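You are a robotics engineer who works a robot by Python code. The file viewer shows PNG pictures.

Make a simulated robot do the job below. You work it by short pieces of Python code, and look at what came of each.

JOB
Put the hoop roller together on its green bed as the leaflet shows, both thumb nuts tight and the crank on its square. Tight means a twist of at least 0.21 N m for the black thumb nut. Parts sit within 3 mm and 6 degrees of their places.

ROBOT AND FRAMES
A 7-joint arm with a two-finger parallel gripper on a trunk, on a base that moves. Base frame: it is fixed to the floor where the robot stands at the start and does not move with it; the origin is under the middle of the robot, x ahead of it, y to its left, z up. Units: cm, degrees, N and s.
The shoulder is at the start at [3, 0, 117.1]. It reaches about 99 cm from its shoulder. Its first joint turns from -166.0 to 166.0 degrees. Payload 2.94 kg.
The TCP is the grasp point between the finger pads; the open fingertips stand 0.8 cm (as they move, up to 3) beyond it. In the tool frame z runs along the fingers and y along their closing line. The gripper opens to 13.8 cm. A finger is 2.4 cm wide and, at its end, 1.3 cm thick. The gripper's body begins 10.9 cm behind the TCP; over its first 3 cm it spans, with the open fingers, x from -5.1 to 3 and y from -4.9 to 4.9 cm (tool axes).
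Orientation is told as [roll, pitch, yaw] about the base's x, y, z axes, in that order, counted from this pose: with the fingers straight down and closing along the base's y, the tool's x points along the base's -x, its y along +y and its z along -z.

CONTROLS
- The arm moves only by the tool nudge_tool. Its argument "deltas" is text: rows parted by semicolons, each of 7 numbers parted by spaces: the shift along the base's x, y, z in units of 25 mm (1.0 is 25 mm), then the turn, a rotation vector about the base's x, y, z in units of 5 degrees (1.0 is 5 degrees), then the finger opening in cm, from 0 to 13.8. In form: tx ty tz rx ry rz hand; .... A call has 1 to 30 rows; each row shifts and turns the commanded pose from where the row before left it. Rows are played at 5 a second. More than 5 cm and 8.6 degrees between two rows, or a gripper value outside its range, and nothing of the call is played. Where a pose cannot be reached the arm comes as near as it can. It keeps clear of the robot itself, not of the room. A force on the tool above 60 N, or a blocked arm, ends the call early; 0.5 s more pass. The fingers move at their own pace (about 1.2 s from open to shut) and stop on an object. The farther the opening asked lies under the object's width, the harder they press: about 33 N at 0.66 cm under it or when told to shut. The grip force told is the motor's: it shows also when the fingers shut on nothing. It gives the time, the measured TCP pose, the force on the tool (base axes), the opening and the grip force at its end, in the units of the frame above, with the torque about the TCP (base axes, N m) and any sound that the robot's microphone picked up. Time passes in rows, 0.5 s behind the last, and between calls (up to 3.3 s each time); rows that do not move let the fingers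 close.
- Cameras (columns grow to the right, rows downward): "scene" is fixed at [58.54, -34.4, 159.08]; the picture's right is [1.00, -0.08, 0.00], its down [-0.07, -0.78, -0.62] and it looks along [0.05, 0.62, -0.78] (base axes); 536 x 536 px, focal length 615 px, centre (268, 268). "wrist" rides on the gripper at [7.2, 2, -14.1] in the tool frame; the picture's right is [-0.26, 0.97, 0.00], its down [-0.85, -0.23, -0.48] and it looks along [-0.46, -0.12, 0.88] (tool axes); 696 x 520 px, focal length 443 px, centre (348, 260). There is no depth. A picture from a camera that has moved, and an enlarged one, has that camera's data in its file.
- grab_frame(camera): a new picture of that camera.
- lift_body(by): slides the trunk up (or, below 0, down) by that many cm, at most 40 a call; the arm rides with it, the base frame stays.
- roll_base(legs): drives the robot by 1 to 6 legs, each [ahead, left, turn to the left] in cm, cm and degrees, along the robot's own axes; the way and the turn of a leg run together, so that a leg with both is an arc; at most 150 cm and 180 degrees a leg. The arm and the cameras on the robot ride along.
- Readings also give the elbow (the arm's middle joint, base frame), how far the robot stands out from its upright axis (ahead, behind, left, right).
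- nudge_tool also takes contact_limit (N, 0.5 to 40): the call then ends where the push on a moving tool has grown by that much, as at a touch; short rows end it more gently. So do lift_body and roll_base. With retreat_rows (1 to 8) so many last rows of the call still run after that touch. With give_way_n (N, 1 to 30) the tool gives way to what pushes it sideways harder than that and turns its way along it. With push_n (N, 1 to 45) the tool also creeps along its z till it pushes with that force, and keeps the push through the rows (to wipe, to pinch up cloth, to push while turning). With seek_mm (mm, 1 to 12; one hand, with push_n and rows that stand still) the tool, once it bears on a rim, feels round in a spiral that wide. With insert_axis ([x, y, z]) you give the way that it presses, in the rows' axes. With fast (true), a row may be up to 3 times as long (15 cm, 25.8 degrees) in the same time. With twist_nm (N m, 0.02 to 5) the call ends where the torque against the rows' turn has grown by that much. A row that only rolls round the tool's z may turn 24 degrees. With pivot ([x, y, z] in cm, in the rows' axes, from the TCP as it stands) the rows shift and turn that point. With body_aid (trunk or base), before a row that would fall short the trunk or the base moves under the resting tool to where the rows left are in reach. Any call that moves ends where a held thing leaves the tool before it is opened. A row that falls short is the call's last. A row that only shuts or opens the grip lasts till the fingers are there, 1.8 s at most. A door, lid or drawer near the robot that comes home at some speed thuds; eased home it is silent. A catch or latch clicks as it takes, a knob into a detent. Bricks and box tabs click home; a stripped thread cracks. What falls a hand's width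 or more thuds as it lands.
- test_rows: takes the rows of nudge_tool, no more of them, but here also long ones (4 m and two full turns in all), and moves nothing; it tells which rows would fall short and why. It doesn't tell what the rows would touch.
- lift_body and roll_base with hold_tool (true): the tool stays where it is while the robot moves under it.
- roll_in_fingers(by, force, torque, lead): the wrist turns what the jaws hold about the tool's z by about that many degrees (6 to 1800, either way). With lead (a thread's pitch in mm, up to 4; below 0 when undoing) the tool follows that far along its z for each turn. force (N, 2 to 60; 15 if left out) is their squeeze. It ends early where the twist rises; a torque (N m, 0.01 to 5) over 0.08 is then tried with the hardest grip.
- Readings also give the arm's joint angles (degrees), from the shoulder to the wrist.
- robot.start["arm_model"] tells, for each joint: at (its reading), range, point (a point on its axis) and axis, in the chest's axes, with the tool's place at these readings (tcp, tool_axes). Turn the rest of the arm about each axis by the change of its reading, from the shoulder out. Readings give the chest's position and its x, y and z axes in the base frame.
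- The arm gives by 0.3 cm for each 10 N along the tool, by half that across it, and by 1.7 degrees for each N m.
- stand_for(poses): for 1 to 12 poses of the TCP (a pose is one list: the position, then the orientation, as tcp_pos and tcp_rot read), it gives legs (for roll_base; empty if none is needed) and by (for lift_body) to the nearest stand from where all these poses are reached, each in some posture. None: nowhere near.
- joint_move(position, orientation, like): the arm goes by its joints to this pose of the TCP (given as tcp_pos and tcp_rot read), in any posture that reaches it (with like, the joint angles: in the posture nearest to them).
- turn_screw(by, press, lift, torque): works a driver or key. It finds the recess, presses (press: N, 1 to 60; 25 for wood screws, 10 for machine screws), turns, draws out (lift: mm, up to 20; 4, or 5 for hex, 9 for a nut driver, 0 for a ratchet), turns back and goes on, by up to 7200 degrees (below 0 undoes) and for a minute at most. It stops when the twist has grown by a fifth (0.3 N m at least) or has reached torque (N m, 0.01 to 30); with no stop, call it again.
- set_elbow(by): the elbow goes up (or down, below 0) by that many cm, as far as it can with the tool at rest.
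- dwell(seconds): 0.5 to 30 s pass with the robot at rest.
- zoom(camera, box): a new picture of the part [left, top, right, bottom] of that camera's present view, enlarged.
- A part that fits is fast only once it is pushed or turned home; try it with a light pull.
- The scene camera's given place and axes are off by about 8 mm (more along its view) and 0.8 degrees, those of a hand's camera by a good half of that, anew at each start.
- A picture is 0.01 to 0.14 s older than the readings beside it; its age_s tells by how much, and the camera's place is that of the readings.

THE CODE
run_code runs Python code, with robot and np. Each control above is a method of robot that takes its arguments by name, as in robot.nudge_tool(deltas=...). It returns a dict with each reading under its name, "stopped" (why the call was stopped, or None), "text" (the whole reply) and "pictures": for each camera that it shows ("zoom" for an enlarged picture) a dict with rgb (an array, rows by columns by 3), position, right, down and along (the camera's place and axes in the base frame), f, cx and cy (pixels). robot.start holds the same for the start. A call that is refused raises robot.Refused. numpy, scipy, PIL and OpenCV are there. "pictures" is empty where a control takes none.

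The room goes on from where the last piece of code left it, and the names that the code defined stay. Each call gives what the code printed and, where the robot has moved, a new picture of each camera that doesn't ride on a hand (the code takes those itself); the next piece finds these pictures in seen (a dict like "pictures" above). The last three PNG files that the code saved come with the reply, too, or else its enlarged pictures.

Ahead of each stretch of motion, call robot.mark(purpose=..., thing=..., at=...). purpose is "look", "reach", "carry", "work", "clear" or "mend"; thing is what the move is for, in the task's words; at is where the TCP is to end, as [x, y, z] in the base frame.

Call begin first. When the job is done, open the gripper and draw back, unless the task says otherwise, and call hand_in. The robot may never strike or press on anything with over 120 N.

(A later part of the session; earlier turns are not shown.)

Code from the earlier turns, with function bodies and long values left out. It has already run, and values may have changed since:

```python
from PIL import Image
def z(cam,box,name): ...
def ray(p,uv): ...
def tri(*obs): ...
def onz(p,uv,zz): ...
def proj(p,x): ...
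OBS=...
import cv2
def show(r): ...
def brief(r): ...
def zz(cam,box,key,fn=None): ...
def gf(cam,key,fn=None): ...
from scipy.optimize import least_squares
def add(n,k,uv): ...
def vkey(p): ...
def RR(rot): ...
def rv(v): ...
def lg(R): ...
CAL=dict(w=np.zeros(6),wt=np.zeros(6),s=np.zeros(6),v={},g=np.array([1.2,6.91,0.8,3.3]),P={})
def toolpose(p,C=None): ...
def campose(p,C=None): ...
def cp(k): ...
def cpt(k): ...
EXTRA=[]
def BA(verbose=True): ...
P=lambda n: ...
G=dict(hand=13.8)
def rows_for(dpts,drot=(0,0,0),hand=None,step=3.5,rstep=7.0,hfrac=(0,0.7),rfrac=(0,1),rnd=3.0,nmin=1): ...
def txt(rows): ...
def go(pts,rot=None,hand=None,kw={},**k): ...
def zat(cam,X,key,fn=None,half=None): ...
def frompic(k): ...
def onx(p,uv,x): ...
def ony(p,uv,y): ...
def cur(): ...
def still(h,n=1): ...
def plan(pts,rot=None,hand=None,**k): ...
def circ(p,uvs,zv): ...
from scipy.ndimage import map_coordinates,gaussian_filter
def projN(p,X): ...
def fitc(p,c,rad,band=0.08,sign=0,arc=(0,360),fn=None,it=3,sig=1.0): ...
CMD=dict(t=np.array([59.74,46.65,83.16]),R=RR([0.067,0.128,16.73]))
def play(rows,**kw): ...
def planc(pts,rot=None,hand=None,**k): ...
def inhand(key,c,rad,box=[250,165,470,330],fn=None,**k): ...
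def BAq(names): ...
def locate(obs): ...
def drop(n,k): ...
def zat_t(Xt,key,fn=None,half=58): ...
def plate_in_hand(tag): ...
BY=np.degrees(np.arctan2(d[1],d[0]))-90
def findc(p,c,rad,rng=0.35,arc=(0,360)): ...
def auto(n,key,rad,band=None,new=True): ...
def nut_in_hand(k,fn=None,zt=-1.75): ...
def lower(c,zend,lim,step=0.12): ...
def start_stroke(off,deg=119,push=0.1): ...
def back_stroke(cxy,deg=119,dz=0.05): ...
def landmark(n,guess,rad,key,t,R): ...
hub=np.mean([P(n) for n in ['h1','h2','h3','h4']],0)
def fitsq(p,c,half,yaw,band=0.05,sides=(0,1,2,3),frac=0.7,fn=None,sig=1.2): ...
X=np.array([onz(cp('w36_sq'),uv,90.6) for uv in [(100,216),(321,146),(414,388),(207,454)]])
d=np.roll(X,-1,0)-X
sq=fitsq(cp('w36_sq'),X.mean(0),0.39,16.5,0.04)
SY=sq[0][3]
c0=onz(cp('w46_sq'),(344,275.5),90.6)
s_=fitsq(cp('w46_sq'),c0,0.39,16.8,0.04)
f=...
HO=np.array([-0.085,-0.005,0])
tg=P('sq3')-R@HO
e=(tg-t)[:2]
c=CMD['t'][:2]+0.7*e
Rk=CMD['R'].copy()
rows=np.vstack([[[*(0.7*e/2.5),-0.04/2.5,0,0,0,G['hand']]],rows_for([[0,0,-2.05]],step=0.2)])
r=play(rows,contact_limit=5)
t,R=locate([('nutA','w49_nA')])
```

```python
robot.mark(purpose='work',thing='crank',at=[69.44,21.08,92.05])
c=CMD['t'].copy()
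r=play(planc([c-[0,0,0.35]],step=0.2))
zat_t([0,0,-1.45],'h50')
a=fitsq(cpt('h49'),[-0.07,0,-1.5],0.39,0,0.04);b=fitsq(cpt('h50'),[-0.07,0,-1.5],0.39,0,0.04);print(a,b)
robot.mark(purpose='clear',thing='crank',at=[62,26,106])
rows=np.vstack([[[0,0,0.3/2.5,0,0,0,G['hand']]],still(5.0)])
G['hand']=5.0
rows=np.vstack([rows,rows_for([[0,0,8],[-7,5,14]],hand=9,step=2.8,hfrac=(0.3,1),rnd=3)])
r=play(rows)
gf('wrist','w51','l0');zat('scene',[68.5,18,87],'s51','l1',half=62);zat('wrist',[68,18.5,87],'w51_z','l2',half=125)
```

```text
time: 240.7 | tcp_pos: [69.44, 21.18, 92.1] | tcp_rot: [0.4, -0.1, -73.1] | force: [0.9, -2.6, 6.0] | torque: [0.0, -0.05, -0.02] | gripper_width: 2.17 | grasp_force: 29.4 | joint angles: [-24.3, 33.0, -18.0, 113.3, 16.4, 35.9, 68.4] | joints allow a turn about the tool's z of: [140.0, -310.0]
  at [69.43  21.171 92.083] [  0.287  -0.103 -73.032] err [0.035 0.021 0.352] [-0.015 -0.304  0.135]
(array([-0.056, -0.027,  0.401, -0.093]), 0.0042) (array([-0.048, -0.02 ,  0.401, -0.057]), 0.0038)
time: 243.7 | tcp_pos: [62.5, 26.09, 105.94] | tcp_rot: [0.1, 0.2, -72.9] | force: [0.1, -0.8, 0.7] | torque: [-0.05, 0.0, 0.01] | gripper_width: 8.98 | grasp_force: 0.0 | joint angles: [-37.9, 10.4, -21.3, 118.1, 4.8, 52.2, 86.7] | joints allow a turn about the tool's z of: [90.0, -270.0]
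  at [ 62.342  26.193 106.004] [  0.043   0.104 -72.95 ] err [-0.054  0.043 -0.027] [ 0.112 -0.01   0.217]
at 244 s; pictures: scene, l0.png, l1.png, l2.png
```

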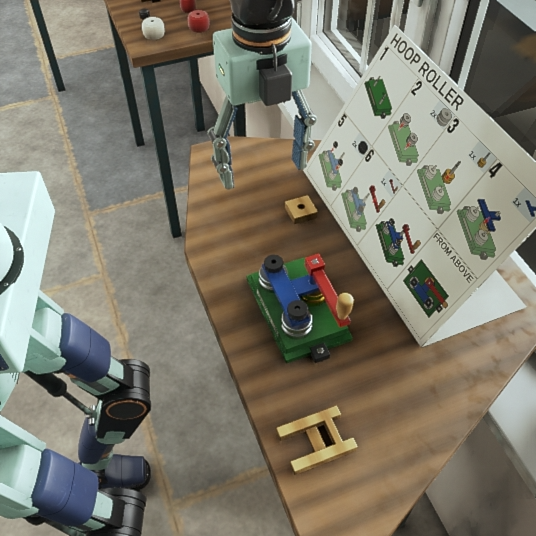

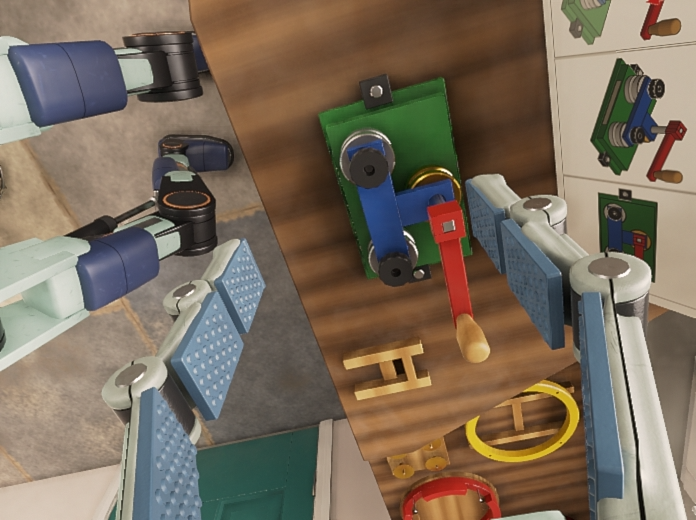

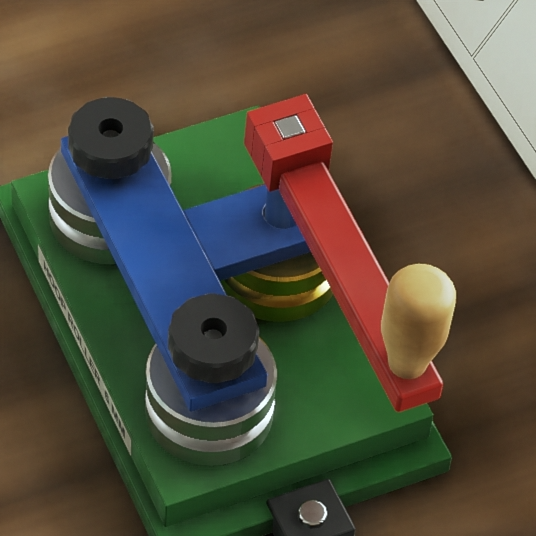

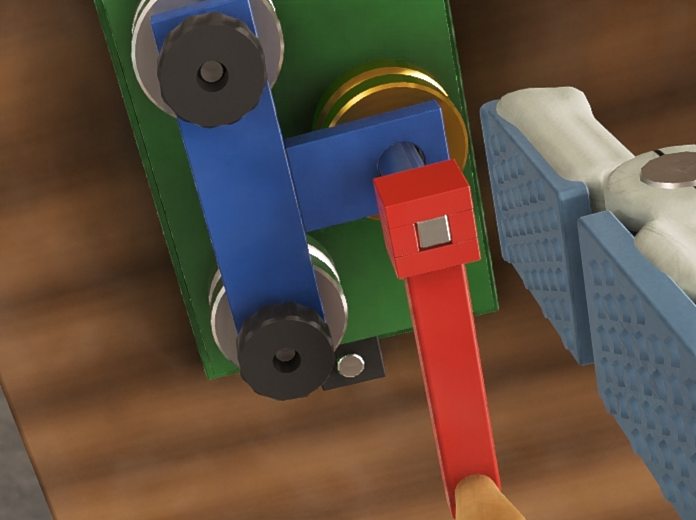

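```python
e0=(onz(cp('crank'),(334,419),80.68)+onz(cp('crank'),(334,445),80.68))/2;v0=e0-hub;L=np.linalg.norm(v0);print(v0,L)
h=tri((cp('s51'),(289.5,125)),(cp('w51_z'),(433.5,233)));print('hub top',h)
h=onz(cp('s51'),(289.5,125),90.63)
zs=np.arange(88,91,0.01);X=np.array([onz(cp('s51'),(420,389.5),q) for q in zs]);i=np.abs(np.linalg.norm(X-h,axis=1)-L).argmin();v=X[i]-h
print('crank lean',np.degrees(np.arcsin(v[2]/L)-np.arcsin(v0[2]/L)),'yaw',np.degrees(np.arctan2(v[1],v[0])),'bed',BY-90,h)
print('nutA',tri((cp('s51'),(111.5,127)),(cp('w51_z'),(211,73))),'nutB',tri((cp('s51'),(213.5,328)),(cp('w51_z'),(287,359))))
print(robot.dwell(seconds=0.5)['text'].split('\n')[:6])
```

```text
[10.431 -0.907 -1.042] 10.521973814973105
hub top (array([69.43 , 21.066, 90.7  ]), [0.0, 0.0])
crank lean -1.248459004484214 yaw -73.51361182325539 bed -72.98177795506334 [69.437 21.122 90.63 ]
nutA (array([63.702, 24.15 , 87.385]), [0.03, 0.03]) nutB (array([66.398, 15.348, 87.371]), [0.02, 0.02])
['time: 244.2', 'tcp_pos: [62.51, 26.11, 105.96]', 'tcp_rot: [0.0, 0.2, -72.9]', 'force: [1.2, -0.1, 0.5]', 'mean force: [0.05, 0.07, 0.35]', 'torque: [0.01, 0.02, 0.0]']
at 244 s; pictures: scene
```

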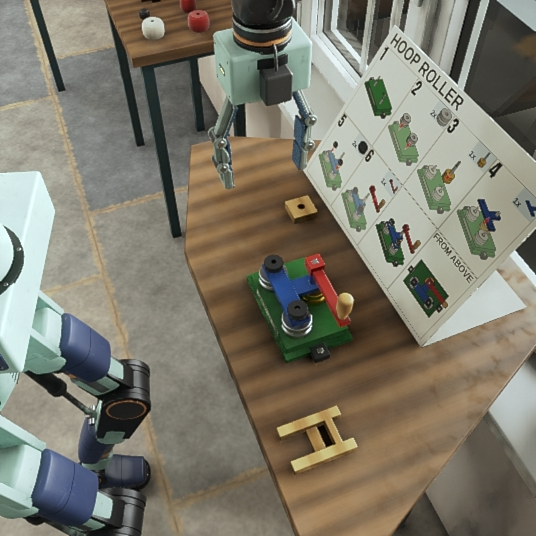

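Request:
hand_in()

```text
Handed in.
```

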